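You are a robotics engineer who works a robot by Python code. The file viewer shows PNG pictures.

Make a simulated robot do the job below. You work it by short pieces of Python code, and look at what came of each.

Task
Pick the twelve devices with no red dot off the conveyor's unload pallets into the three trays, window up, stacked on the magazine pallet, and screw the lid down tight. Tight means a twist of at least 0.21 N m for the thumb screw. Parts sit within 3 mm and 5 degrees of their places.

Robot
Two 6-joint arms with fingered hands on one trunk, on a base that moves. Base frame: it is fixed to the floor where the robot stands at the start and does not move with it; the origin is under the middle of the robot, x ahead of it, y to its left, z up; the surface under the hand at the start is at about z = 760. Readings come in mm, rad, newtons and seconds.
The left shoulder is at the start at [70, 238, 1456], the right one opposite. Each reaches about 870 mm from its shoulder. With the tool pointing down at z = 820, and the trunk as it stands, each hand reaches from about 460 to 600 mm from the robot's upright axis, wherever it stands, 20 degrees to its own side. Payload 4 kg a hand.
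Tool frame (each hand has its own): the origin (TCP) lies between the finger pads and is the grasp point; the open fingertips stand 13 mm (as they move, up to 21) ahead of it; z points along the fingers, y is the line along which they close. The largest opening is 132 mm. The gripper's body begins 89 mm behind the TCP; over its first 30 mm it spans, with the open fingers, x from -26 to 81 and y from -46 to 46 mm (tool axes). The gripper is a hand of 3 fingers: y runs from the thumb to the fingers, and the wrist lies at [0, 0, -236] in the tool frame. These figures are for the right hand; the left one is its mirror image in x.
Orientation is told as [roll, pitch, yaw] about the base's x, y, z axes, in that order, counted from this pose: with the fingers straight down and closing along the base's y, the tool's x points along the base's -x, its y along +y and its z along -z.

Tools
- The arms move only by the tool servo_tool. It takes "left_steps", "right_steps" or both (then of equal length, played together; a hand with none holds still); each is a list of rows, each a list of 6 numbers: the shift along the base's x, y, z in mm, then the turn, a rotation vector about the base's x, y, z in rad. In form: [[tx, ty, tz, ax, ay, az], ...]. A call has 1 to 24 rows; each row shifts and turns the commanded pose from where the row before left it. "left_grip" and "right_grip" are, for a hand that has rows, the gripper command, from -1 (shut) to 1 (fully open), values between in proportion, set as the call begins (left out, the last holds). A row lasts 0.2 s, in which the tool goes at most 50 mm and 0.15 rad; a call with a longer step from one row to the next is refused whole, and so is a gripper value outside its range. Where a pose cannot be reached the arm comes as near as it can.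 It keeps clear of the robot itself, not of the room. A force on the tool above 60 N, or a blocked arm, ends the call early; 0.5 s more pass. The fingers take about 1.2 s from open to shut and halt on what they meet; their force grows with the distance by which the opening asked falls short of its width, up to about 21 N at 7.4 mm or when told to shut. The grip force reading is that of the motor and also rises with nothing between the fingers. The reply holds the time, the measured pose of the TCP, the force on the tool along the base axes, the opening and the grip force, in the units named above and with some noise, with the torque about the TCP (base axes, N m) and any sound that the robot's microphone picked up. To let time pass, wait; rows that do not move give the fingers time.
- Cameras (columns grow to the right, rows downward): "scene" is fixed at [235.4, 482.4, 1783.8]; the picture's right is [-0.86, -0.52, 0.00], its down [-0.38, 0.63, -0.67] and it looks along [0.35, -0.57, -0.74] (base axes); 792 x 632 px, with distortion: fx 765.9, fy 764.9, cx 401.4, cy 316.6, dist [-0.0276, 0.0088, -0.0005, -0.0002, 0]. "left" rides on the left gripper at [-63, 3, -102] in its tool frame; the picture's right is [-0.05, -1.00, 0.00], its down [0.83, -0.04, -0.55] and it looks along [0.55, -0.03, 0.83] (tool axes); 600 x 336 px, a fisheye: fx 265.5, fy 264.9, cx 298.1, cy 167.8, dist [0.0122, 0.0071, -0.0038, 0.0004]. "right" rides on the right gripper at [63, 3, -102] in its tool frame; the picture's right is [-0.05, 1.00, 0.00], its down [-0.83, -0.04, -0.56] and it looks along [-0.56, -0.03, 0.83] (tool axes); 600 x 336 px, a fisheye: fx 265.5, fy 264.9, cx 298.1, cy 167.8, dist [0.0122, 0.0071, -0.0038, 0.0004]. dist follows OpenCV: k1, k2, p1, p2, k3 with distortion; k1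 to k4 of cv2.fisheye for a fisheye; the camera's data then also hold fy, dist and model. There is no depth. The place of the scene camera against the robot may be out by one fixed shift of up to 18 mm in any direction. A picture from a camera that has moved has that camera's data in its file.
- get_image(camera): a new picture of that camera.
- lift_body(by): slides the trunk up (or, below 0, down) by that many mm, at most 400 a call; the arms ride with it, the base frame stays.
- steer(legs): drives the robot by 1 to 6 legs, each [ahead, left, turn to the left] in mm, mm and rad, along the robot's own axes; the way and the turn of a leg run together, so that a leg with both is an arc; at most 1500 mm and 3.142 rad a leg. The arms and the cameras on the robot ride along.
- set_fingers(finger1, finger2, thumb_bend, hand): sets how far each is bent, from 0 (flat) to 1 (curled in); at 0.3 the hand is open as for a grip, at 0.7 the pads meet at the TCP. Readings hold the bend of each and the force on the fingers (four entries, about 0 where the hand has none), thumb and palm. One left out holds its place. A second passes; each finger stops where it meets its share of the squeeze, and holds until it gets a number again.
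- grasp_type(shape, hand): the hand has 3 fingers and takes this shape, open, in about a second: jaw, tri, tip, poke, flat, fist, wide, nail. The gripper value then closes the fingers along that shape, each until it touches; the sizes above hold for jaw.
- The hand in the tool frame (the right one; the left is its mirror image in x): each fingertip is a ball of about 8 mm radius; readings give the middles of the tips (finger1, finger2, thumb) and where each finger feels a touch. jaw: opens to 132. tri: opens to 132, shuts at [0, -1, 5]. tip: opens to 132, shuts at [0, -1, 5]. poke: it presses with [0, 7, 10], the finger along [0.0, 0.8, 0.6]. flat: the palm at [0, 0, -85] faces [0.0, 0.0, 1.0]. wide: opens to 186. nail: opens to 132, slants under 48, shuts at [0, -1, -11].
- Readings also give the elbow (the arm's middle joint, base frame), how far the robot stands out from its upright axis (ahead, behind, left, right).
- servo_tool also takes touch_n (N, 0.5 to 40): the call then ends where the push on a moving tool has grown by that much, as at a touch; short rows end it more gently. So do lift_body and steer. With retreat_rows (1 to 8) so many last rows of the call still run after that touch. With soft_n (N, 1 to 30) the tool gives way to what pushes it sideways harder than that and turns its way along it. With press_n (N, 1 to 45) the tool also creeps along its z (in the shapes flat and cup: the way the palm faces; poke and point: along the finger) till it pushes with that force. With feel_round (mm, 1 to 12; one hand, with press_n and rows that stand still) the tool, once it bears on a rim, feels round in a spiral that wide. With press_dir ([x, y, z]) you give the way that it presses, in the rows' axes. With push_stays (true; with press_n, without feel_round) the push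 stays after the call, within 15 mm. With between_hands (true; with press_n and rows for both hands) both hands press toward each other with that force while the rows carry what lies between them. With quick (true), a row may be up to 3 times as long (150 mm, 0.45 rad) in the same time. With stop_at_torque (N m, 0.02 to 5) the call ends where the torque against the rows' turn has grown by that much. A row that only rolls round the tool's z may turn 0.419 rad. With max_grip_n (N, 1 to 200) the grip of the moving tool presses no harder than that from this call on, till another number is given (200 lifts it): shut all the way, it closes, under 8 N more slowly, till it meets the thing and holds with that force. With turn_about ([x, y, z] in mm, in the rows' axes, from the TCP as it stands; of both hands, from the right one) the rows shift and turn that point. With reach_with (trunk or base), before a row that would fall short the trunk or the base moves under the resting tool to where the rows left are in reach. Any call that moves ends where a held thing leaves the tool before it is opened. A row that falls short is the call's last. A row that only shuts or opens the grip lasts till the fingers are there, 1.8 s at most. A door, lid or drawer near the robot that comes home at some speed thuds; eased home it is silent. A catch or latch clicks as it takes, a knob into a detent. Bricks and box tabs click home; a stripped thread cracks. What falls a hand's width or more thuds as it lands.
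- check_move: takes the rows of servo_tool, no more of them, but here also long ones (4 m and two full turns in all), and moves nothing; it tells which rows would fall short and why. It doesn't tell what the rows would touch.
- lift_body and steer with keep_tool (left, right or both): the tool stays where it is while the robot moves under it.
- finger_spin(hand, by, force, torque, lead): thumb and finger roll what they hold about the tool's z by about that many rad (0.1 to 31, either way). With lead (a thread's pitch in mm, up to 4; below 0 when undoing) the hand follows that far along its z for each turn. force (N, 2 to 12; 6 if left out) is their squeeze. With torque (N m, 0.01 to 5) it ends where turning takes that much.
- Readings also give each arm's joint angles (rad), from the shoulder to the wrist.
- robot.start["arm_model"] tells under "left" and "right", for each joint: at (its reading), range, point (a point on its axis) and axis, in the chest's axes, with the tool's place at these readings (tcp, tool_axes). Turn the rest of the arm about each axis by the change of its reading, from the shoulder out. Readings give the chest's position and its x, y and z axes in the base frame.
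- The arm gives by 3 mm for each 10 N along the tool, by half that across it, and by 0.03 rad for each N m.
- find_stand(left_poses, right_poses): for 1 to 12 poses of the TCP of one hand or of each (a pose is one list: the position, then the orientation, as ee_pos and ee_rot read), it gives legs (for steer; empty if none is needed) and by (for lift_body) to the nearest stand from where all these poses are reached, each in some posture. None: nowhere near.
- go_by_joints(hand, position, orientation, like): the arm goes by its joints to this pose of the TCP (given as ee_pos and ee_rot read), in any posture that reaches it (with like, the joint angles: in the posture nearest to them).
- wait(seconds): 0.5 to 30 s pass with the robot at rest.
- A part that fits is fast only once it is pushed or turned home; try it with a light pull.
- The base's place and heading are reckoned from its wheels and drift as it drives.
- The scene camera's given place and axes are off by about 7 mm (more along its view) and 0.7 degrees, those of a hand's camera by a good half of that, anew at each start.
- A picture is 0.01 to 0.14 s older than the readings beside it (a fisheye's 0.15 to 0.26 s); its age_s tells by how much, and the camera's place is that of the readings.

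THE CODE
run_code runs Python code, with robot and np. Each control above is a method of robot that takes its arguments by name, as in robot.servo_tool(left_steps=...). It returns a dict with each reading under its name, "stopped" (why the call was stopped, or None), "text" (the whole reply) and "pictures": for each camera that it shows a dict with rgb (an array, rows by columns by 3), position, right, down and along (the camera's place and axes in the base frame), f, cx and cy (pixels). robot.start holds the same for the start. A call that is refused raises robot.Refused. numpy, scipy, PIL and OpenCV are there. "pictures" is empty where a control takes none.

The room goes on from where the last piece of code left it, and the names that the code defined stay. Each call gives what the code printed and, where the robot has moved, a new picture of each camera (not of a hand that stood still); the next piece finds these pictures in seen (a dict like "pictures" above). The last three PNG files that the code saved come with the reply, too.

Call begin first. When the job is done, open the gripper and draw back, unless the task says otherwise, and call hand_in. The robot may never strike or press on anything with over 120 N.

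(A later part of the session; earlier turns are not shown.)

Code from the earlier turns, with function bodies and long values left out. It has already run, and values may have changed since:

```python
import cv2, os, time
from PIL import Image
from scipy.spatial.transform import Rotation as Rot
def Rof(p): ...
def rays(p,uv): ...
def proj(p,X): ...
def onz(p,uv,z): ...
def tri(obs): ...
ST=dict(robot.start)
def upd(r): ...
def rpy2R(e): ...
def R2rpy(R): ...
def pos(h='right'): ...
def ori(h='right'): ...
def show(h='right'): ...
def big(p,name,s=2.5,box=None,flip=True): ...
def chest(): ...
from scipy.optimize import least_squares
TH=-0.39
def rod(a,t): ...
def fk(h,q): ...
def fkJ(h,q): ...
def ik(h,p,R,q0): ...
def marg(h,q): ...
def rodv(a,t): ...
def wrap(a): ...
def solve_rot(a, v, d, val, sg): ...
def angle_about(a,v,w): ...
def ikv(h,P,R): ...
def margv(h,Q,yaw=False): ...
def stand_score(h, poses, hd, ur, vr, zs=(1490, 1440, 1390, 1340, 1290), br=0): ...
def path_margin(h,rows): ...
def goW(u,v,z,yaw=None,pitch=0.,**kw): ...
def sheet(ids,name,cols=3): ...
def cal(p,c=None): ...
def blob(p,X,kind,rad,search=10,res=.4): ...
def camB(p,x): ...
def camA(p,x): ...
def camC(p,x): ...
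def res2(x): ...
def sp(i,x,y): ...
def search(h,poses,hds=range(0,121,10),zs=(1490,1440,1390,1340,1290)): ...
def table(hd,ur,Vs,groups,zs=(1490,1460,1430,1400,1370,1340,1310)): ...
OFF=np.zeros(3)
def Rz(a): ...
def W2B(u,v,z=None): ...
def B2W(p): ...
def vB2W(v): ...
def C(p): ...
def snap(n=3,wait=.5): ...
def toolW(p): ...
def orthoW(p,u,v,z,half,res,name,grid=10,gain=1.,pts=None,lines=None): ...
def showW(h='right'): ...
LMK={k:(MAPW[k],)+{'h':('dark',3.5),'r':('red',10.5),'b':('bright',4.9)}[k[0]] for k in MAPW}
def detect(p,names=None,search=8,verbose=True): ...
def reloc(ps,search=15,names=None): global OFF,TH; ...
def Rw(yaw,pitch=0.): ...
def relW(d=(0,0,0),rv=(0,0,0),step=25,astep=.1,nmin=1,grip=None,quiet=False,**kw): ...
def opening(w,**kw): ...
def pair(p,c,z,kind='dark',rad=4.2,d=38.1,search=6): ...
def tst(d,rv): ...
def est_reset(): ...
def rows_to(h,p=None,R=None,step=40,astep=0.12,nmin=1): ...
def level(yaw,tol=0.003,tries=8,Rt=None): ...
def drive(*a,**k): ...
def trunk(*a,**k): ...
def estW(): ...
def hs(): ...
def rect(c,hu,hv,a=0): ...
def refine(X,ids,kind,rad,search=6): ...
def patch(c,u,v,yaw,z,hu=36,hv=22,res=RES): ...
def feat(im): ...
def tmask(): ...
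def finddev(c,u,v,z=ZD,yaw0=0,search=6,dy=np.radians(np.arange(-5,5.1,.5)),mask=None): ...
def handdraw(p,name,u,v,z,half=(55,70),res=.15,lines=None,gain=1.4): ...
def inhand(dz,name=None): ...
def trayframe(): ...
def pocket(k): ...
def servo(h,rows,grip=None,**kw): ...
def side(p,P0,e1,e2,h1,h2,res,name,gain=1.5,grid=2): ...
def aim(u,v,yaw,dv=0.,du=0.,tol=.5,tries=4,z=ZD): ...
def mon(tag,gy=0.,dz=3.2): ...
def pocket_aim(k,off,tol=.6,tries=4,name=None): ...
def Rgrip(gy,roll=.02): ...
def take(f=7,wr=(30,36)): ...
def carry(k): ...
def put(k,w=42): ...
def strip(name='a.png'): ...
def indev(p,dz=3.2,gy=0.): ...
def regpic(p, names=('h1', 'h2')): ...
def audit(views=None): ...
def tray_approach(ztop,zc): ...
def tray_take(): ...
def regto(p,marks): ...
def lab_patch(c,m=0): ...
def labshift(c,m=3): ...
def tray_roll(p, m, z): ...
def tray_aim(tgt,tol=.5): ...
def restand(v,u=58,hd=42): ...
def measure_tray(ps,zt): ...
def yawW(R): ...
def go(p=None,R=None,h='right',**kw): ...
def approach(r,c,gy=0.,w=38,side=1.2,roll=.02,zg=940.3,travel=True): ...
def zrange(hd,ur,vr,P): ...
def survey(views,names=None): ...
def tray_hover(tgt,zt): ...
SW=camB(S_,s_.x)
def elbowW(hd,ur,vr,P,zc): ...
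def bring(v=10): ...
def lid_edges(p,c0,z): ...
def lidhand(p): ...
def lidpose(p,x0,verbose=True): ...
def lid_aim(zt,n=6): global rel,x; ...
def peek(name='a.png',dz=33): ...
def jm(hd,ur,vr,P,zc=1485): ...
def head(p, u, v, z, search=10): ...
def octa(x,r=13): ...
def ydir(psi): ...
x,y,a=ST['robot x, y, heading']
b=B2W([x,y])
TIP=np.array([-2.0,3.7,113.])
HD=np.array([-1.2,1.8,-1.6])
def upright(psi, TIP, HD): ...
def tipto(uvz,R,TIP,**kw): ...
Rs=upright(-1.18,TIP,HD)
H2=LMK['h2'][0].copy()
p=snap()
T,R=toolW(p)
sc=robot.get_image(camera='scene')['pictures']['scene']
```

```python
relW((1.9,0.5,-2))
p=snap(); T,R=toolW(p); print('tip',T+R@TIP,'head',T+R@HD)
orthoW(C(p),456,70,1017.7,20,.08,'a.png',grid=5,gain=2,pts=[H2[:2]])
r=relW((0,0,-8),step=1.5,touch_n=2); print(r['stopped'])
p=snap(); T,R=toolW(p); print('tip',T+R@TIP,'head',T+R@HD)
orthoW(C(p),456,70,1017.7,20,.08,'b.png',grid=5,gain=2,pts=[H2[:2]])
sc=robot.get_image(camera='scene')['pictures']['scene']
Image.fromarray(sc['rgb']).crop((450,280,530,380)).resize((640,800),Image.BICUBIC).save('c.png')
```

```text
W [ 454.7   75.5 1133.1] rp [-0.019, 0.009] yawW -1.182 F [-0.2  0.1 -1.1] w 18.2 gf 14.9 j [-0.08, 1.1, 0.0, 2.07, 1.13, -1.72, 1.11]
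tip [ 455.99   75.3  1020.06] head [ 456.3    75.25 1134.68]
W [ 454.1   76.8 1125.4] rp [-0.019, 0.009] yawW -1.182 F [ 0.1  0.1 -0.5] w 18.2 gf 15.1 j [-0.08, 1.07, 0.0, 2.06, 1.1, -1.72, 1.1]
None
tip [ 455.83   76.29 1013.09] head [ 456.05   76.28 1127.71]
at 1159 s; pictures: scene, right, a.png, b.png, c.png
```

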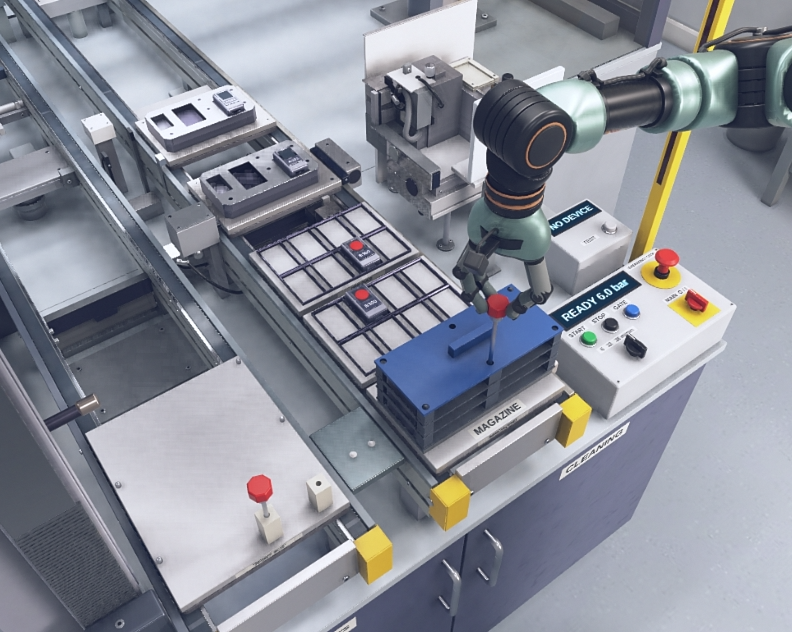

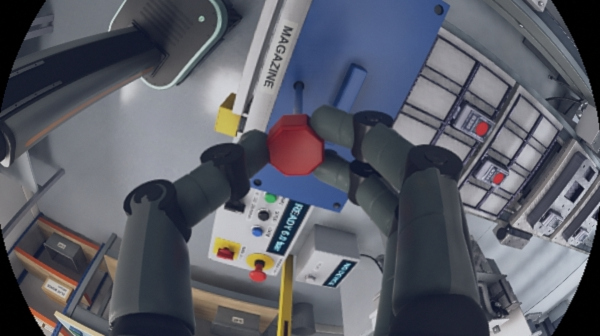

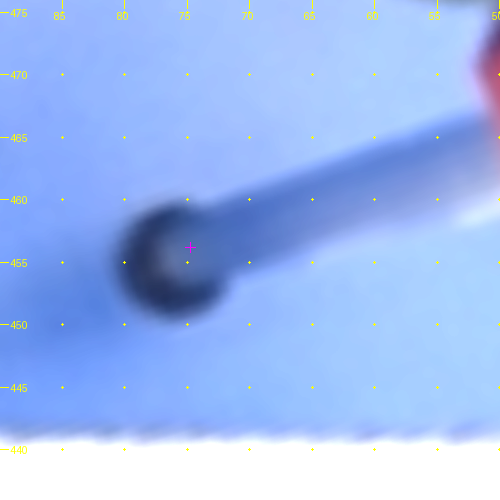

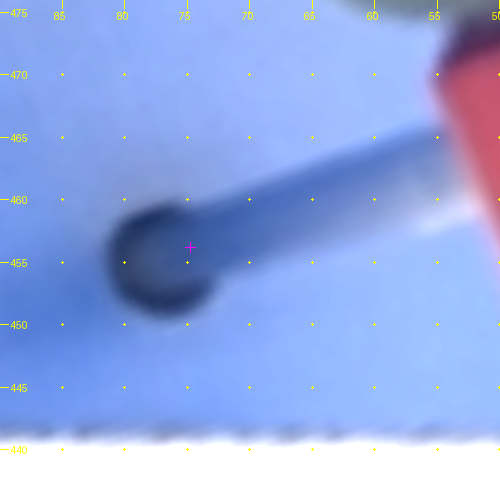

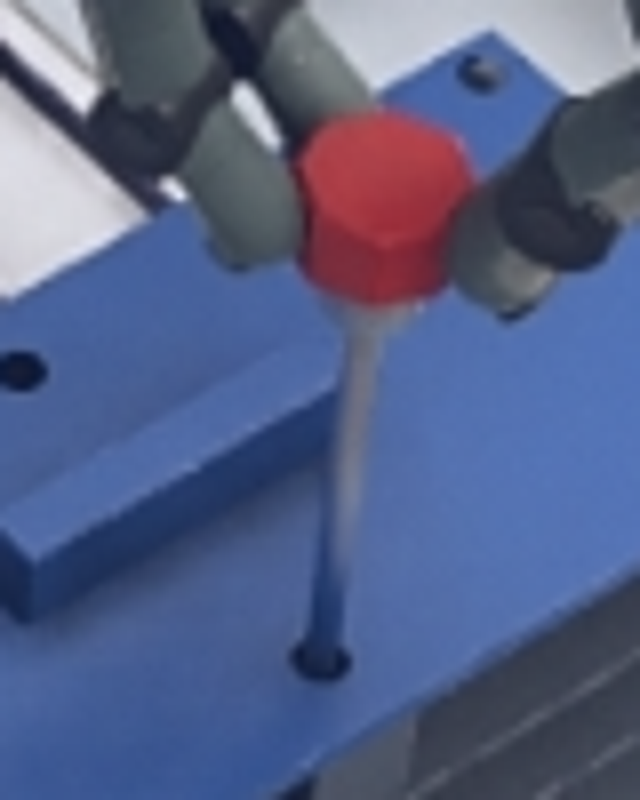

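```python
for k in range(3):
    r=relW((0,0,-23),step=2,touch_n=2); print(r['stopped'])
    if r['stopped']: break
p=snap(); T,R=toolW(p); print('tip',T+R@TIP,'head',T+R@HD)
orthoW(C(p),456,70,1017.7,20,.08,'b.png',grid=5,gain=2,pts=[H2[:2]])
sc=robot.get_image(camera='scene')['pictures']['scene']
Image.fromarray(sc['rgb']).crop((450,300,530,400)).resize((640,800),Image.BICUBIC).save('c.png')
```

```text
W [ 453.8   75.4 1101.3] rp [-0.019, 0.009] yawW -1.182 F [0.9 0.4 0. ] w 18.2 gf 15.2 j [-0.1, 1.0, 0.0, 2.03, 1.03, -1.72, 1.05]
None
W [ 454.4   75.5 1081.2] rp [-0.019, 0.009] yawW -1.182 F [-0.2 -0.3 -0.4] w 18.2 gf 15.0 j [-0.11, 0.92, 0.0, 1.99, 0.95, -1.72, 1.0]
None
W [ 454.4   74.7 1057.5] rp [-0.019, 0.009] yawW -1.182 F [ 0.6 -0.5 -0.8] w 18.2 gf 14.5 j [-0.12, 0.86, 0.0, 1.95, 0.88, -1.7, 0.96]
None
tip [456.16  75.13 944.59] head [ 456.47   75.16 1059.21]
at 1168 s; pictures: scene, right, b.png, c.png
```

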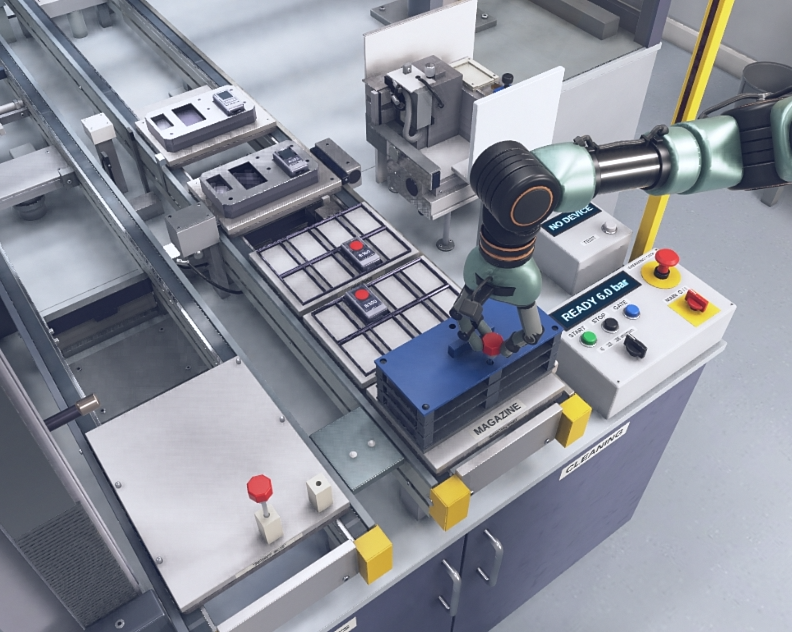

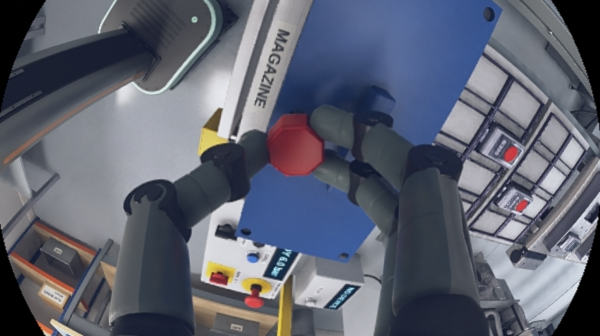

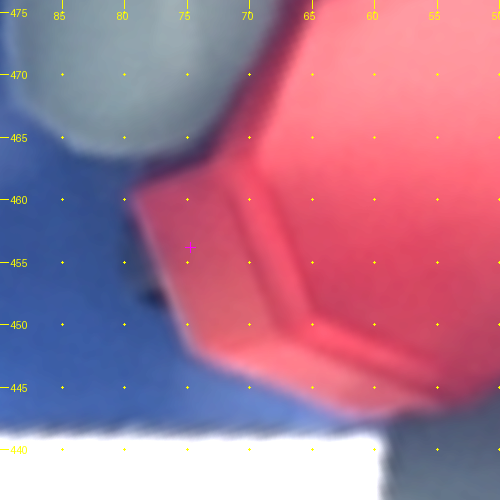

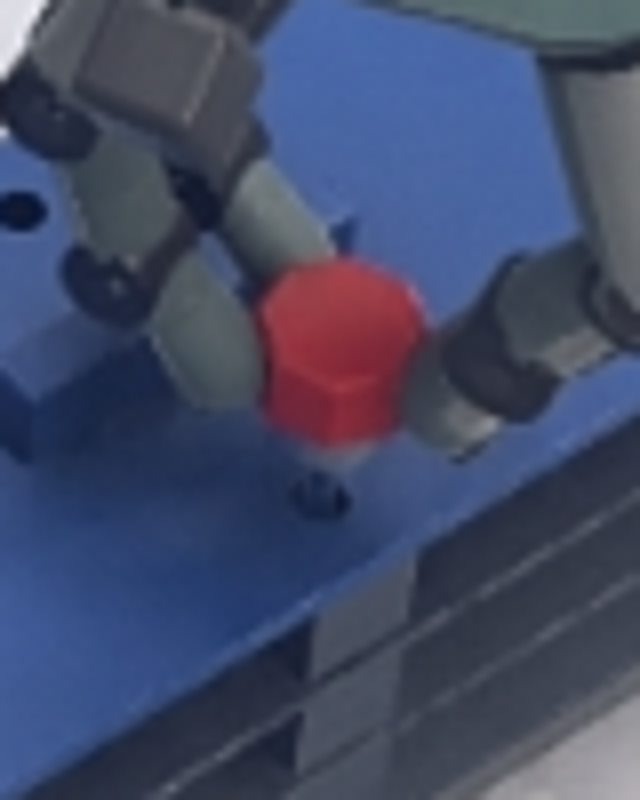

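```python
r=relW((0,0,-16),step=.8,touch_n=2); print(r['stopped'])
r=servo('right',[[0]*6]*4); print(r['right_mean force'],r['right_torque'],r['right_touch'],r['right_finger forces'])
p=snap(); T,R=toolW(p); print('tip',T+R@TIP,'head',T+R@HD)
big(p,'a.png',5.0,box=(220,60,420,220))
sc=robot.get_image(camera='scene')['pictures']['scene']
Image.fromarray(sc['rgb']).crop((440,300,540,400)).resize((800,800),Image.BICUBIC).save('c.png')
```

```text
STOPPED: stopped in row 17 (right hand): the force on the tool changed by as much as was asked; the commanded pose now 
W [ 454.1   74.9 1045. ] rp [-0.016, 0.006] yawW -1.181 F [-0.2 -2.  -0.1] w 16.6 gf 15.1 j [-0.13, 0.83, 0.0, 1.93, 0.84, -1.69, 0.93]
stopped in row 17 (right hand): the force on the tool changed by as much as was asked; the commanded pose now lies on the row's line, as far along as the tool got
[0.12, -1.7, -0.41] [0.0, -0.1, -0.01] [[8.6, 13.8, 9.0], [-7.2, 14.0, 11.2], [-0.4, -10.1, 3.0]] [7.3, 8.1, 0.1, 0.0, 12.0, 0.0]
tip [456.98  74.34 931.4 ] head [ 456.82   74.45 1046.01]
at 1173 s; pictures: scene, right, a.png, c.png
```

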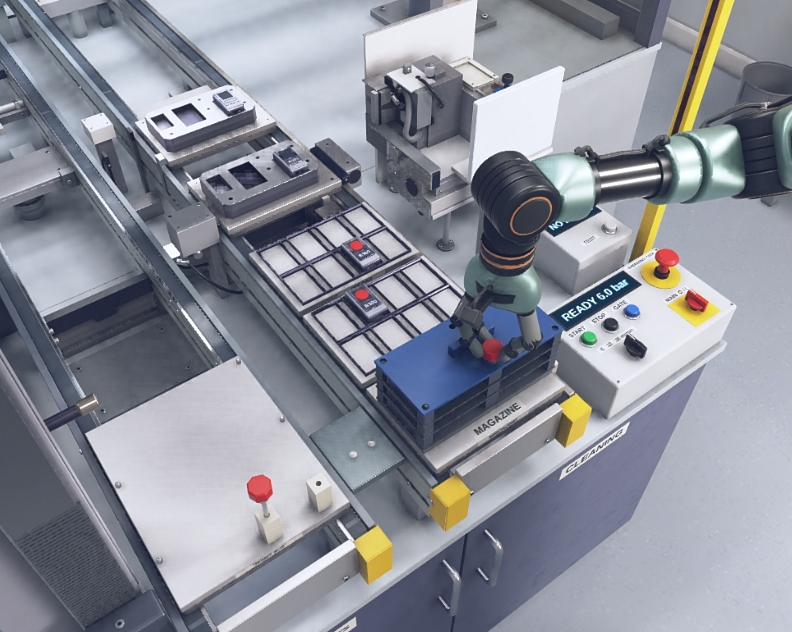

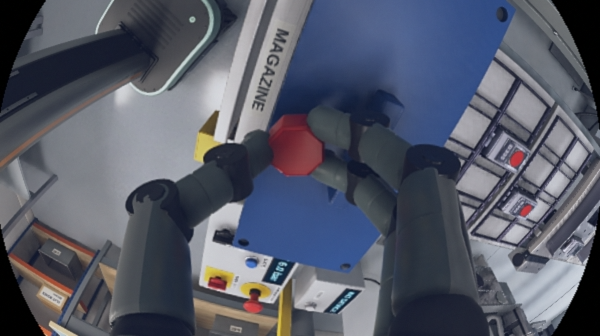

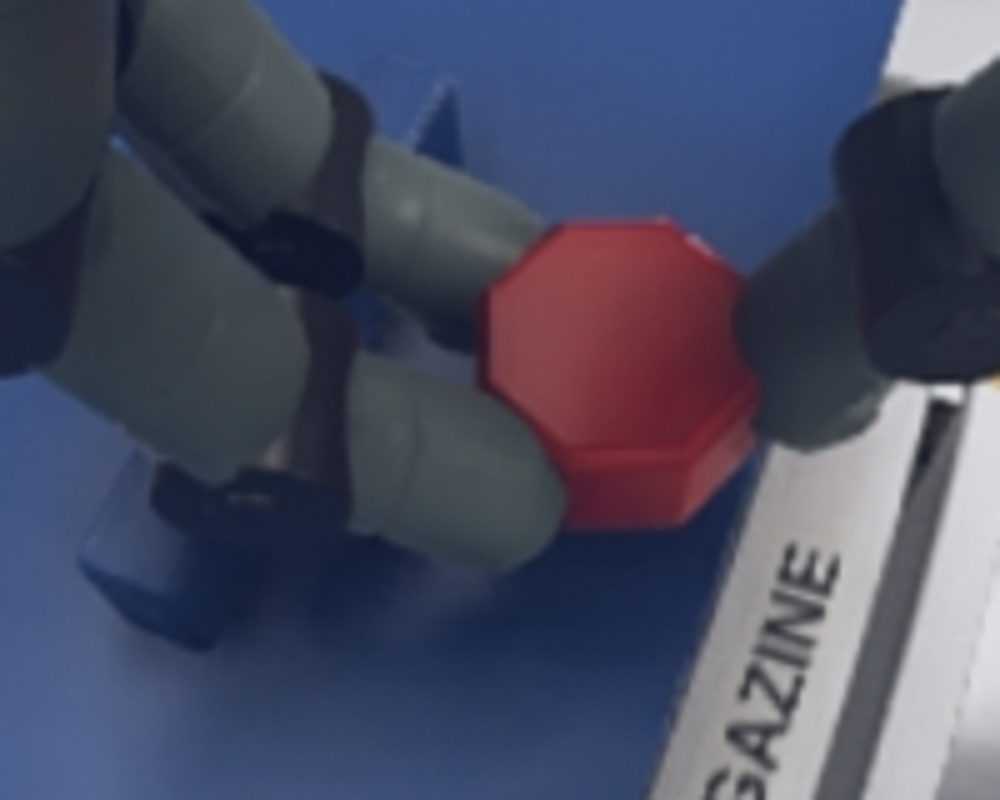

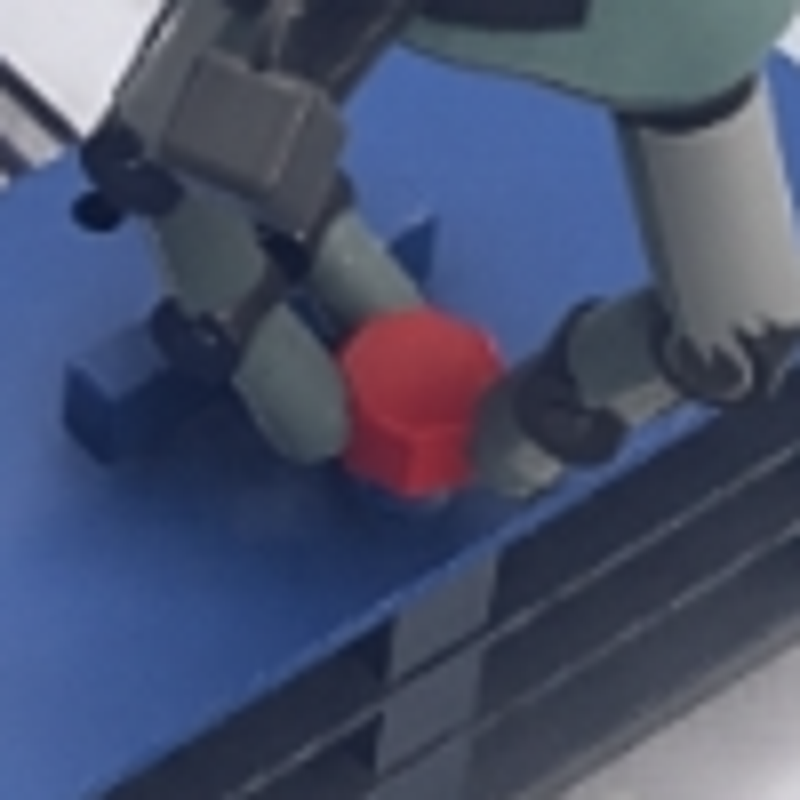

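```python
print(ST['right_fingertips'],ST['right_bend'])
c=C(p)
for z in (1040,1042,1044,1046):
    h,s=head(p,456,75,z,search=5); print(z,h,np.degrees(h[2]),s, 'tool',R.T@(np.r_[h[:2],z]-T))
Xh,e=tri([(c,(420-618/5-.5,220-332/5-.5)),(SW,(440+424/8-.5,300+370/8-.5))]); print(Xh,e)
r=robot.wait(seconds=2); upd(r); print(r['text'])
```

```text
[[12.2, 15.9, 4.5], [-12.1, 15.7, 5.2], [-0.4, -14.6, 3.1]] [0.66, 0.65, 0.66]
1040 [458.7   70.3    0.39] 22.5 2031.1104 tool [-5.79  2.06  4.39]
1042 [457.7   71.9    0.39] 22.5 2112.6392 tool [-3.92  1.71  2.4 ]
1044 [457.1   73.1    0.39] 22.5 2315.5127 tool [-2.57  1.58  0.41]
1046 [456.5   74.3    0.37] 21.0 2380.1453 tool [-1.22  1.45 -1.58]
[ 458.43   70.45 1039.65] [array([-0.4,  0.8]), array([-0.3,  0.2])]
time_s: 1175.3
left_ee_pos: [-70.2, 578.8, 1193.4]
left_ee_rot: [0.003, 0.02, -2.692]
left_ft_force: [0.0, 0.5, 1.2]
left_mean force: [0.09, -0.18, 0.12]
left_torque: [-0.03, -0.03, 0.02]
left_width: 131.9
left_grip_force: 0.0
left_shape: jaw
left_bend: [0.3, 0.3, 0.3]
left_finger forces: [0.0, 0.0, 0.1, 0.0, 0.0, 0.1]
left_fingertips: [[-11.6, 73.8, 4.8], [12.0, 74.0, 4.8], [0.0, -74.5, 3.7]]
left_joint angles: [-0.168, 1.574, 0.0, 2.014, 1.499, -1.395, -1.339]
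left_elbow: [-373.4, 478.0, 1477.6]
right_ee_pos: [446.8, -103.7, 1045.3]
right_ee_rot: [-0.016, 0.006, -1.565]
right_ft_force: [-0.1, -1.9, -0.7]
right_mean force: [-0.28, -1.75, -0.24]
right_torque: [-0.01, -0.14, 0.01]
right_width: 16.6
right_grip_force: 15.3
right_shape: jaw
right_bend: [0.66, 0.65, 0.66]
right_finger forces: [7.2, 8.1, 0.1, 0.0, 12.0, 0.0]
right_fingertips: [[12.2, 15.9, 4.5], [-12.1, 15.7, 5.2], [-0.4, -14.6, 3.1]]
right_touch: [[7.9, 13.0, 9.1], [-6.9, 13.6, 10.9], [0.0, -9.5, 3.0]]
right_joint angles: [-0.131, 0.826, 0.0, 1.934, 0.84, -1.689, 0.93]
right_elbow: [244.4, -347.2, 1267.7]
trunk travel left (down, up): [-931.0, 9.0]
robot x, y, heading: [-104.7, -22.4, 0.675]
stands out: [447.0, 263.0, 622.0, 549.0]
chest position: [-104.0, -19.9, 1484.8]
chest axes: [[0.7841, 0.6207, -0.0013], [-0.6207, 0.7841, 0.0], [0.0011, 0.0008, 1.0]]
stops so far: 1
at 1175 s; pictures: scene
```

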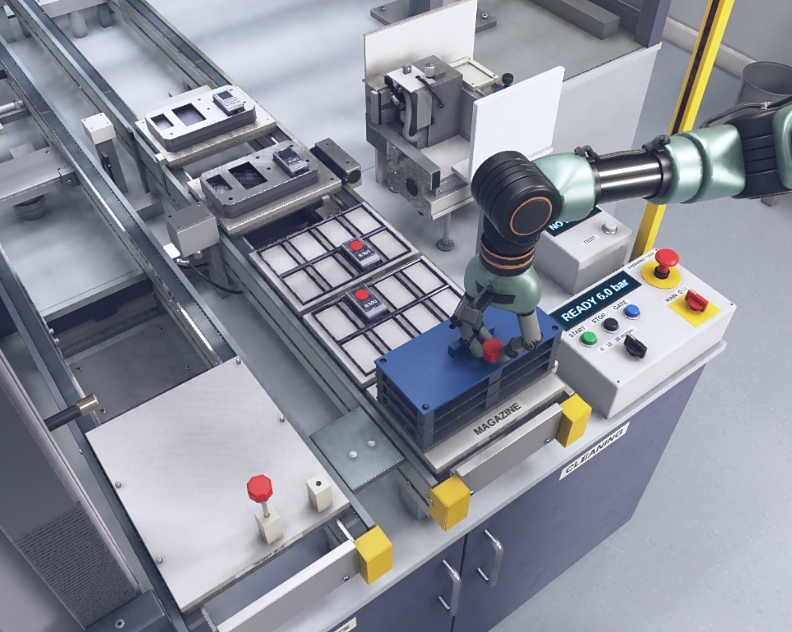

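```python
r=opening(30); r=servo('right',[[0]*6]*4); showW(); print(r['right_mean force'],r['right_torque'],r['right_fingertips'],r['right_finger forces'])
p=snap(); T,R=toolW(p); c=C(p)
for z in (1042,1044,1046,1048):
    h,s=head(p,456,75,z,search=5); print(z,h,np.degrees(h[2]),s, 'tool',R.T@(np.r_[h[:2],z]-T))
big(p,'a.png',5.0,box=(220,60,420,220))
sc=robot.get_image(camera='scene')['pictures']['scene']
Image.fromarray(sc['rgb']).crop((440,300,540,400)).resize((800,800),Image.BICUBIC).save('c.png')
```

```text
W [ 452.6   74.5 1045. ] rp [-0.02, 0.006] yawW -1.182 F [ 0.7 -1.  -0.1] w 30.5 gf 0.0 j [-0.13, 0.83, 0.0, 1.93, 0.84, -1.69, 0.93]
[-0.29, 0.11, -0.03] [0.0, -0.01, 0.0] [[12.4, 22.0, 4.9], [-12.1, 23.3, 5.9], [-0.6, -23.6, 4.4]] [0.0, 0.1, 0.0, 0.1, 0.0, 0.0]
1042 [456.7   71.1    0.39] 22.5 2358.9966 tool [-4.71  1.68  2.8 ]
1044 [456.1   72.5    0.39] 22.5 2629.934 tool [-3.18  1.61  0.81]
1046 [455.9   73.7    0.37] 21.0 2747.0388 tool [-1.98  1.85 -1.19]
1048 [455.5   75.1    0.37] 21.0 2750.891 tool [-0.52  1.97 -3.18]
at 1178 s; pictures: scene, right, a.png, c.png
```

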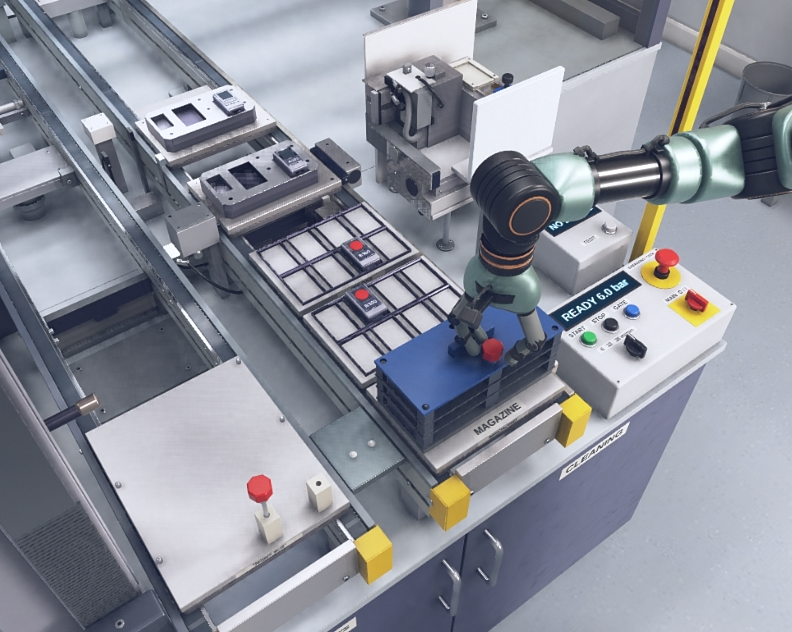

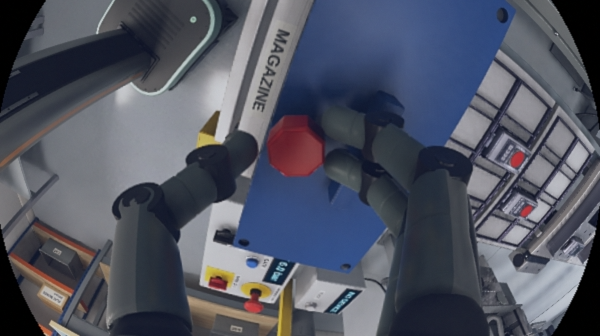

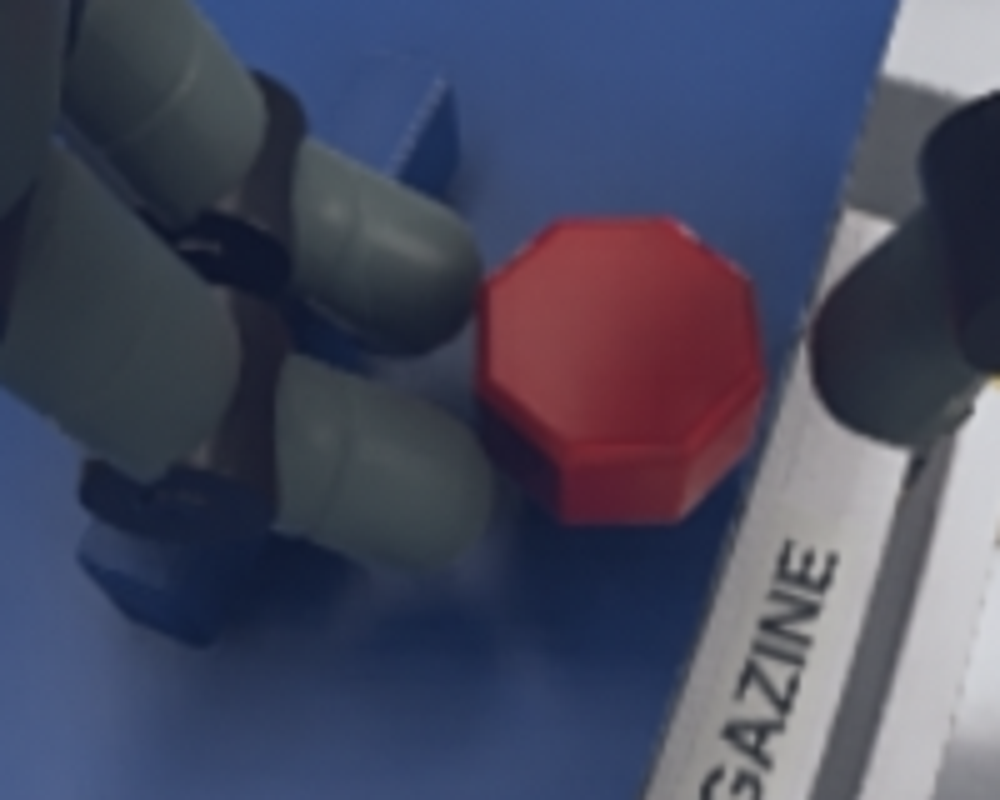

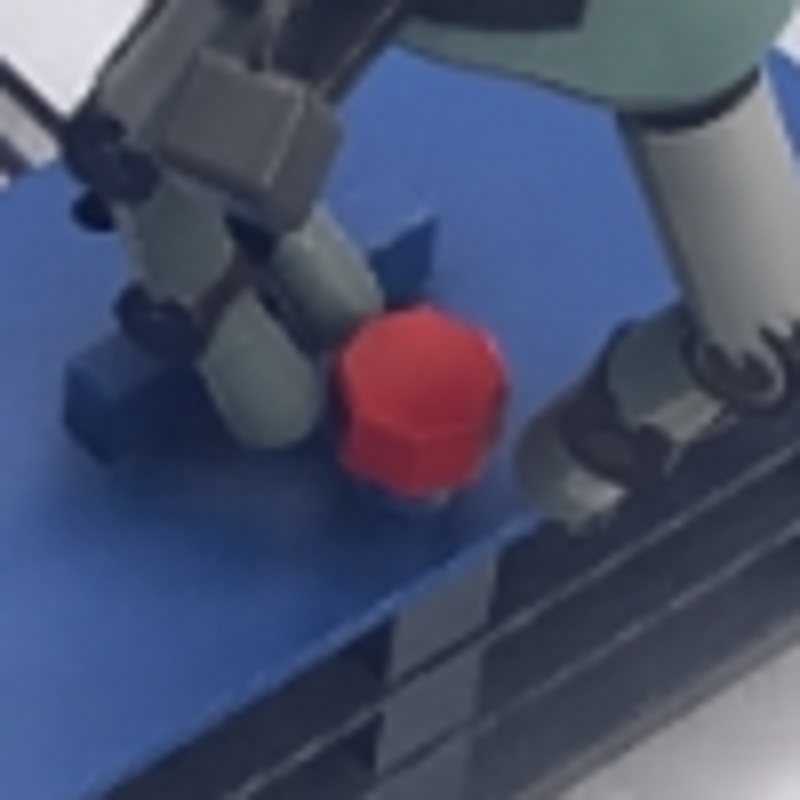

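```python
relW((0,0,18),step=6)
obs=[];PS=[]
for ya in (-1.18,0.39,1.96):
    goW(456,74.5,1064,ya); level(ya)
    p=snap(); T,R=toolW(p); c=C(p); PS.append(p)
    h,s=head(p,456,75,1046.5,search=5); print(ya,T,h,np.degrees(h[2]),s)
    obs.append((c,proj(c,[h[0],h[1],1046.5])))
    big(p,'abc'[len(PS)-1]+'.png',4.0,box=(200,40,400,220))
print(tri(obs))
print(ST["right joints allow a turn about the tool's z of"])
```

```text
W [ 454.8   75.9 1062.6] rp [-0.017, 0.006] yawW -1.181 F [ 0.6 -0.4  0.4] w 30.5 gf 0.2 j [-0.12, 0.87, 0.0, 1.96, 0.89, -1.7, 0.97]
W [ 456.9   74.6 1062.4] rp [0.0, 0.0] yawW -1.181 F [ 0.9 -0.3  0.6] w 30.5 gf 0.0 j [-0.13, 0.88, 0.0, 1.98, 0.88, -1.7, 0.98]
level 0 [0.0, 0.0, -0.0009]
-1.18 [ 456.43   75.14 1063.51] [456.3   75.5    0.37] 21.0 2402.6487
W [ 456.5   74.2 1062.2] rp [0.0, 0.006] yawW 0.395 F [-0.9  0.4  0.6] w 30.5 gf 0.1 j [-0.13, 0.88, 0.0, 1.97, 0.88, -1.71, -0.6]
level 1 [-0.0005, -0.0013, -0.0019]
0.39 [ 456.43   74.52 1063.71] [452.7   74.1    0.37] 21.0 2637.7212
W [ 456.    74.1 1063.1] rp [0.004, 0.003] yawW 1.966 F [ 0.5 -0.4  0.5] w 30.5 gf 0.2 j [-0.13, 0.88, 0.0, 1.98, 0.88, -1.7, -2.17]
level 7 [0.002, 0.003, -0.0079]
1.96 [ 455.08   75.34 1063.71] [457.3   76.5    0.37] 21.0 2191.7866
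(array([ 455.85,   75.45, 1044.74]), [array([-0.8, -1.7]), array([0.5, 4.6]), array([ 3.4, -2.4])])
[5.061, -0.698]
at 1193 s; pictures: scene, right, a.png, b.png, c.png
```

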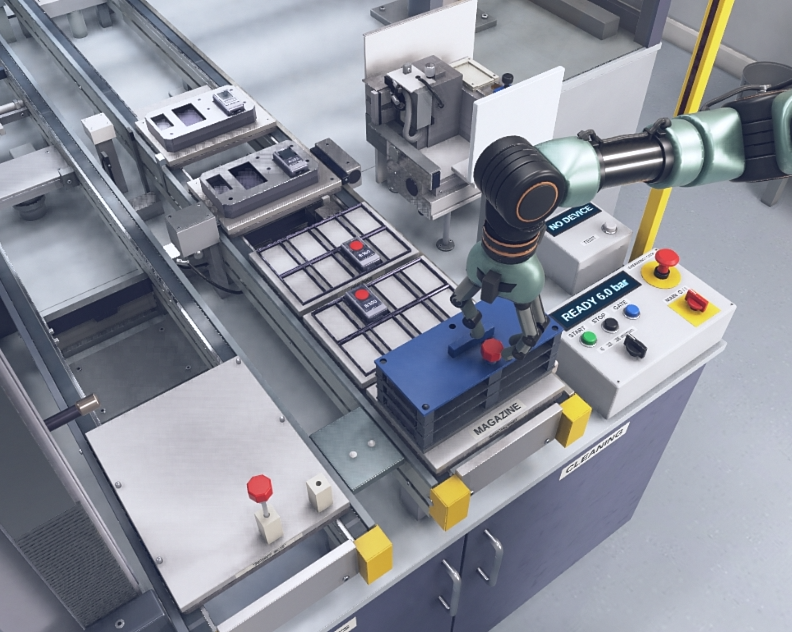

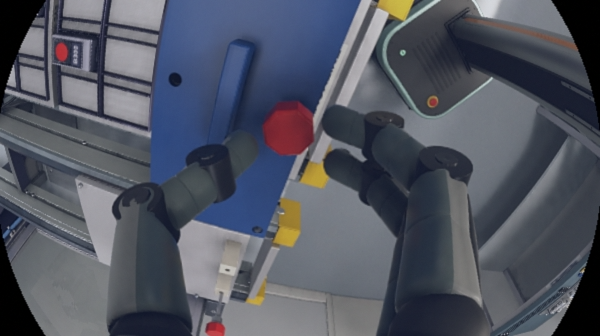

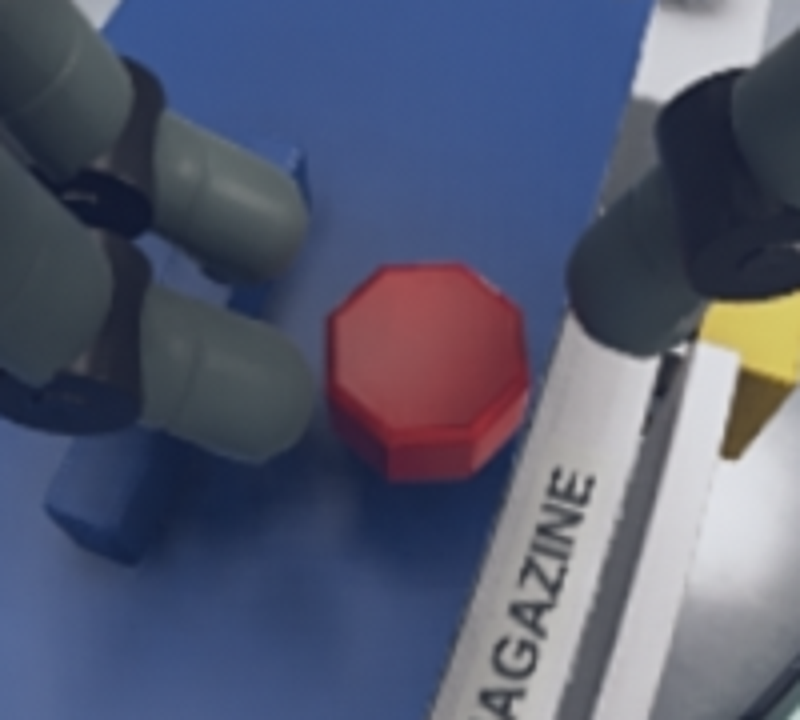

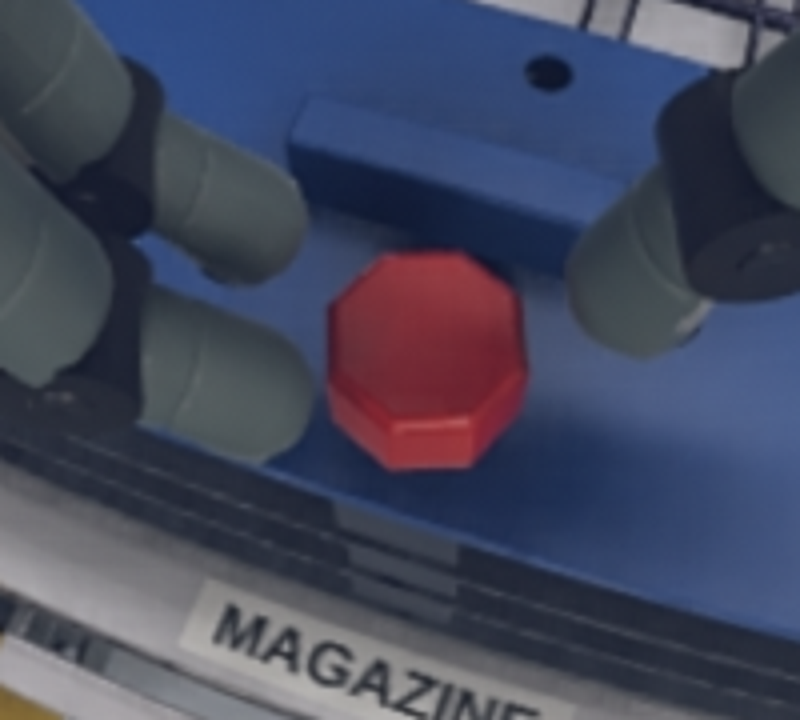

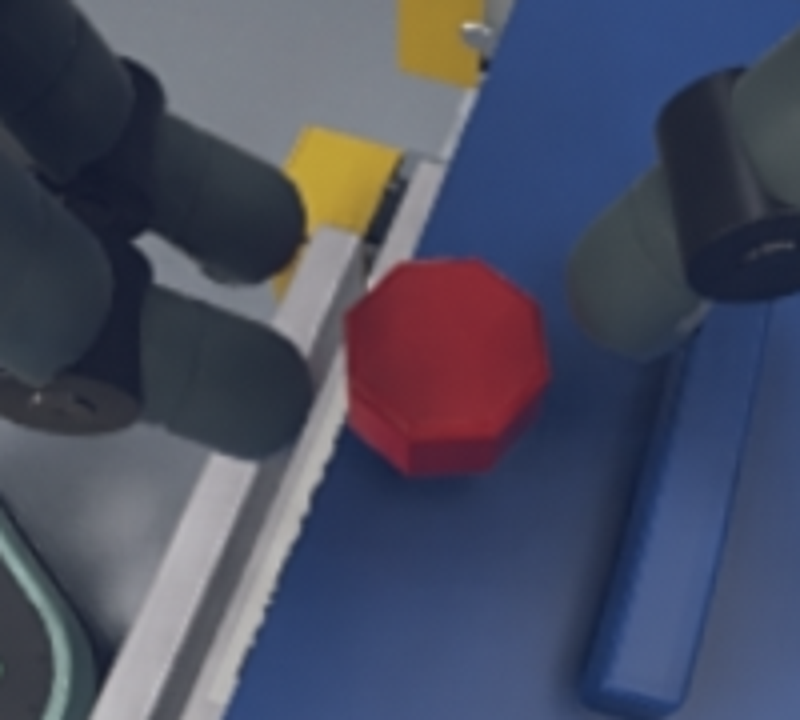

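```python
def redpts(p,X):
    c=C(p); uv=proj(c,np.array(X)-[0,0,6]); im=p['rgb'].astype(np.float32)
    rd=(im[...,0]-im[...,1])/(im.sum(2)/3+25)
    rd=cv2.GaussianBlur(rd,(0,0),.6)
    r1=im[...,0]-im[...,1]
    pts=[]
    for a in np.radians(np.arange(0,360,5)):
        s=np.arange(8,46,.25); x=(uv[0]+s*np.cos(a)).astype(np.float32); y=(uv[1]+s*np.sin(a)).astype(np.float32)
        v=cv2.remap(r1,x[None],y[None],cv2.INTER_LINEAR)[0]
        i=np.where(v<6)[0]
        if not len(i) or i[0]<14 or i[0]>len(s)-10: continue
        i=i[0]; lo=v[i+6]; hi=v[i-11]; th=(lo+hi)/2
        if hi<15: continue
        j=i-11+np.argmax(v[i-11:i+7]<th); f=(v[j-1]-th)/(v[j-1]-v[j]); ss=s[j-1]+.25*f
        pts.append(uv+ss*np.array([np.cos(a),np.sin(a)]))
    return np.array(pts)
HP=dict(af=25.9,t=14.,ch=1.2)
def hull(c,x,af,t,ch):
    k=x[3]+np.pi/8+np.arange(8)*np.pi/4; V=[]
    for r,dz in ((af/2-ch,0),(af/2,-ch),(af/2,-t+ch),(af/2-ch,-t)):
        V+=[np.c_[x[0]+r/np.cos(np.pi/8)*np.cos(k),x[1]+r/np.cos(np.pi/8)*np.sin(k),np.full(8,x[2]+dz)]]
    uv=proj(c,np.concatenate(V)); from scipy.spatial import ConvexHull
    return ConvexHull(uv).equations
def sil(ps,X,ang,fixxy=False,free=False):
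    D=[(C(p),redpts(p,X)) for p in ps]
    def f(x):
        af,t=(x[4],x[5]) if free else (HP['af'],HP['t'])
        o=[]
        for c,P in D:
            E=hull(c,x,af,t,HP['ch']); o.append((P@E[:,:2].T+E[:,2]).max(1))
        o.append((x[:2]-X[:2])*(3 if fixxy else .01))
        return np.concatenate(o)
    x0=np.r_[X,ang] if not free else np.r_[X,ang,HP['af'],HP['t']]
    s=least_squares(f,x0,loss='cauchy',f_scale=.5,x_scale=np.r_[1,1,1,.05,1,1][:len(x0)])
    return s.x,np.median(np.abs(s.fun))
x,e=sil(PS,np.array([456,75,1046.]),.37,free=True); print(x,e)
for p in PS: print(sil([p],np.array([456,75,1046.]),.37))
```

```text
[ 456.69   75.91 1048.32    0.39   25.95   15.44] 0.2733617747987296
(array([ 456.49,   76.71, 1049.26,    0.39]), np.float64(0.25403156203072186))
(array([ 455.98,   75.02, 1050.36,    0.4 ]), np.float64(0.3652992347571953))
(array([ 456.83,   75.06, 1049.8 ,    0.4 ]), np.float64(0.20774210498290913))
at 1193 s; pictures: none, as the robot has not moved
```

```python
HP.update(af=25.95,t=15.4)
A=np.array([456.6,75.6])
opening(32)
t=A-1.0*ydir(1.96)
goW(t[0],t[1],1058,None)
r=relW((0,0,-16),step=1,touch_n=1.5); print(r['stopped'],r['right_finger forces'],r.get('right_touch') if 'right_touch' in r['text'] else None)
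p=snap(); T,R=toolW(p); x,e=sil([p],np.r_[A,1048.3],.39); print(T,x,e,'tool',R.T@(x[:3]-T)); print(ST['right_fingertips'])
big(p,'a.png',4.0,box=(200,40,400,220))
sc=robot.get_image(camera='scene')['pictures']['scene']
Image.fromarray(sc['rgb']).crop((440,300,540,400)).resize((800,800),Image.BICUBIC).save('c.png')
```

```text
W [ 456.9   75.5 1057.1] rp [0.002, -0.003] yawW 1.952 F [ 1.1  0.3 -0.2] w 32.5 gf 0.0 j [-0.13, 0.86, 0.0, 1.96, 0.87, -1.7, -2.17]
W [ 457.4   76.3 1042. ] rp [0.002, -0.003] yawW 1.952 F [0.3 0.1 0.5] w 32.5 gf 0.1 j [-0.13, 0.82, 0.0, 1.93, 0.82, -1.68, -2.21]
None [0.0, 0.1, 0.0, 0.0, 0.5, 0.0] [None, None, [4.3, -31.1, 10.3]]
[ 456.53   76.3  1042.39] [ 456.03   76.14 1047.88    0.38] 0.11043706795913266 tool [-0.06  0.54 -5.49]
[[12.2, 24.4, 5.2], [-11.9, 23.5, 4.6], [-0.3, -25.4, 3.5]]
at 1198 s; pictures: scene, right, a.png, c.png
```

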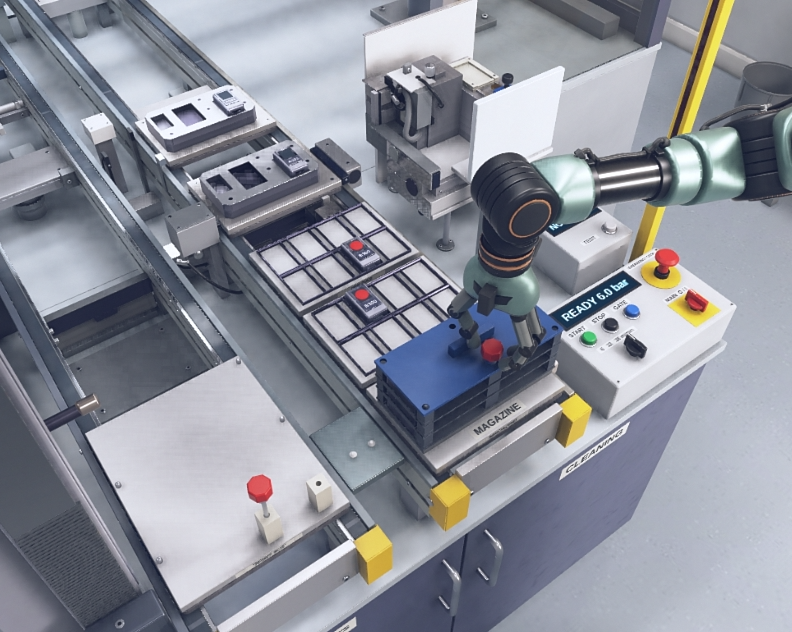

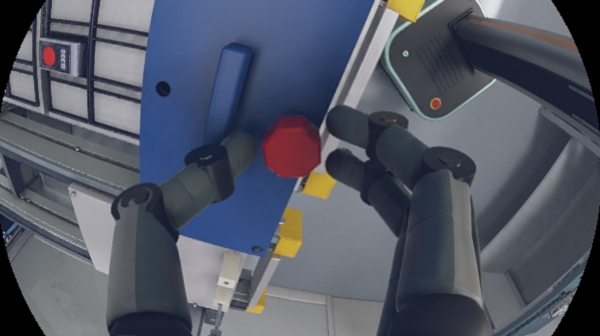

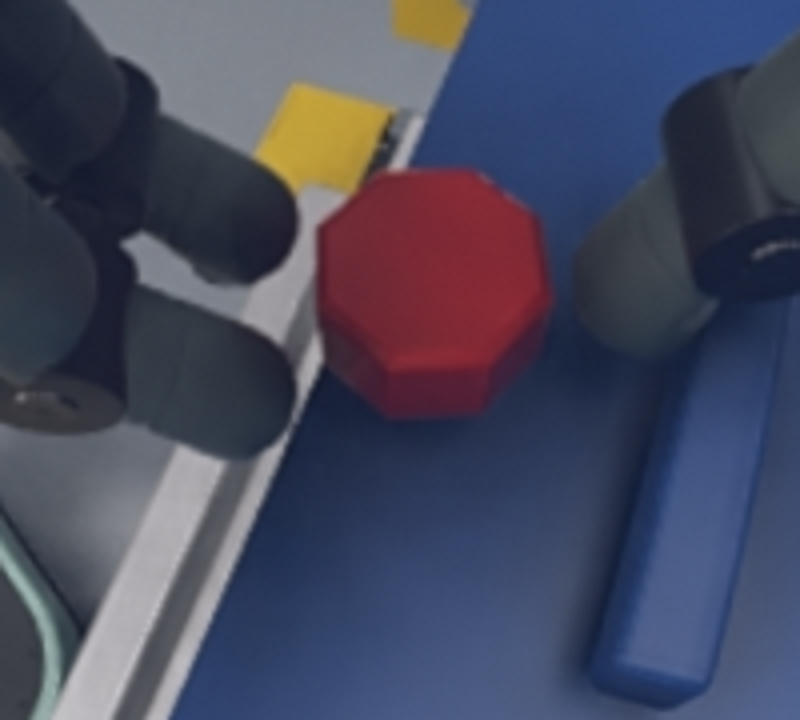

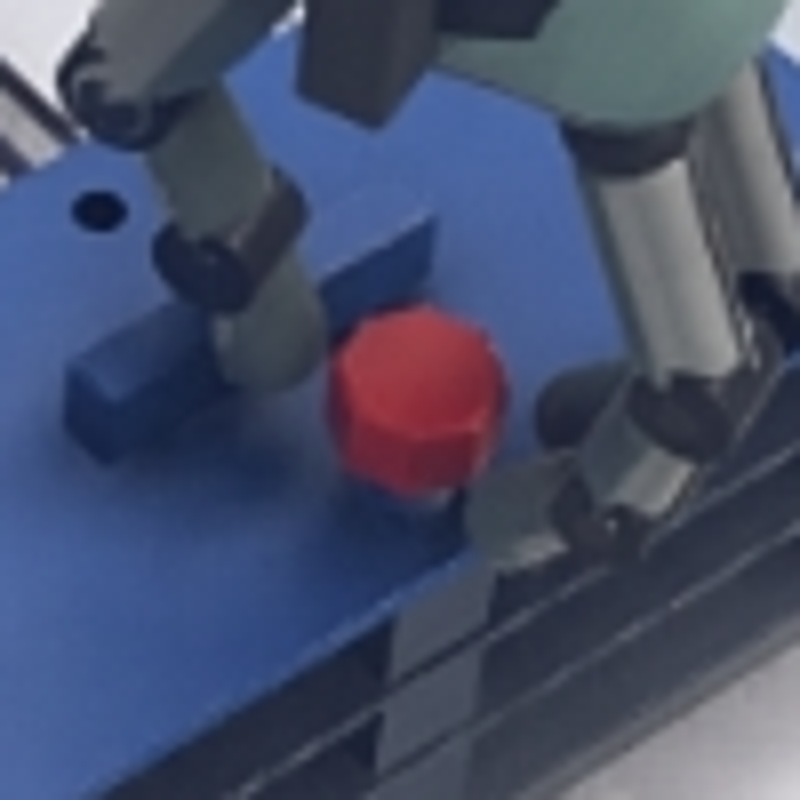

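```python
def yawW(): 
    R=Rz(-TH)@ori(); return np.arctan2(-R[0,1],R[1,1])
def rd(r,tag=''):
    W=B2W(pos()) if False else None
    F=vB2W(np.array(r.get('right_mean force') or r['right_ft_force'])) if 'right_mean force' in r['text'] else vB2W(np.array(r['right_ft_force']))
    print(tag,'t%.1f'%r['time_s'],'P',np.round(Rz(-TH)@(pos()-OFF),1),'yaw %.3f'%yawW(),'F',np.round(F,1),'T',np.round(vB2W(np.array(r['right_torque'])),2),'w',r['right_width'],'ff',[r['right_finger forces'][i] for i in (0,1,4)],'y',[t[1] for t in r['right_fingertips']],(r['stopped'] or '')[:90], [l for l in r['text'].split('\n') if 'sound' in l or 'heard' in l])
relW((-0.3,-0.2,3),quiet=True)
r=servo('right',[[0]*6],grip=-1,max_grip_n=12)
r=servo('right',[[0]*6]*3); rd(r,'grip')
for k in range(3):
    r=servo('right',[[0,0,0,0,0,-np.pi/32]]*8,stop_at_torque=.15,press_n=2); rd(r,k)
    if r['stopped']: break
print(r['text'])
```

```text
grip t1200.7 P [ 457.9   76.7 1045.3] yaw 1.952 F [ 2.5  1.5 -0. ] T [-0.    0.01  0.  ] w 19.0 ff [3.6, 4.6, 11.0] y [17.2, 16.1, -17.8]  []
0 t1202.7 P [ 457.8   75.1 1044.5] yaw 1.174 F [3.1 1.7 1.8] T [-0.    0.03  0.06] w 19.0 ff [4.0, 5.4, 11.0] y [17.2, 16.1, -17.8]  []
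1 t1204.7 P [ 457.5   74.5 1044.5] yaw 0.390 F [ 1.9 -0.9  1.1] T [0.03 0.   0.06] w 18.9 ff [4.4, 5.6, 11.2] y [17.2, 14.3, -17.8]  []
2 t1206.7 P [ 456.7   74.1 1044.7] yaw -0.398 F [-0.6 -4.4  2.4] T [ 0.02 -0.   -0.01] w 18.2 ff [4.1, 5.9, 11.7] y [17.2, 14.3, -17.8]  []
time_s: 1206.7
left_ee_pos: [-69.4, 579.3, 1194.5]
left_ee_rot: [0.004, 0.023, -2.691]
left_ft_force: [-0.8, 0.5, 0.8]
left_torque: [0.01, -0.01, 0.03]
left_width: 131.9
left_grip_force: 0.1
left_shape: jaw
left_bend: [0.3, 0.3, 0.3]
left_finger forces: [0.0, 0.0, 0.1, 0.1, 0.1, 0.0]
left_fingertips: [[-11.6, 73.8, 4.8], [12.0, 74.0, 4.8], [0.0, -74.5, 3.7]]
left_joint angles: [-0.168, 1.574, 0.0, 2.014, 1.499, -1.395, -1.34]
left_elbow: [-373.4, 478.0, 1477.6]
right_ee_pos: [448.9, -105.4, 1045.0]
right_ee_rot: [-0.003, -0.001, -0.782]
right_ft_force: [-2.2, -3.9, 2.4]
right_torque: [0.02, -0.01, -0.01]
right_width: 18.2
right_grip_force: 12.7
right_shape: jaw
right_bend: [0.65, 0.66, 0.64]
right_finger forces: [4.1, 5.9, 0.0, 0.0, 11.7, 0.1]
right_fingertips: [[12.0, 17.2, 4.9], [-12.4, 14.3, 4.7], [0.9, -17.8, 3.4]]
right_touch: [[7.8, 13.3, 5.3], [-8.1, 11.1, 5.2], [0.2, -12.0, 3.4]]
right_joint angles: [-0.127, 0.815, 0.0, 1.93, 0.815, -1.695, 0.141]
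right_elbow: [243.4, -345.0, 1262.5]
right joints allow a turn about the tool's z of: [2.793, -3.142]
trunk travel left (down, up): [-931.0, 9.0]
robot x, y, heading: [-104.8, -22.4, 0.675]
stands out: [445.0, 263.0, 622.0, 546.0]
chest position: [-104.0, -20.5, 1485.0]
chest axes: [[0.7841, 0.6207, -0.0008], [-0.6207, 0.7841, -0.0003], [0.0005, 0.0007, 1.0]]
stops so far: 1
at 1207 s; pictures: scene, right
```

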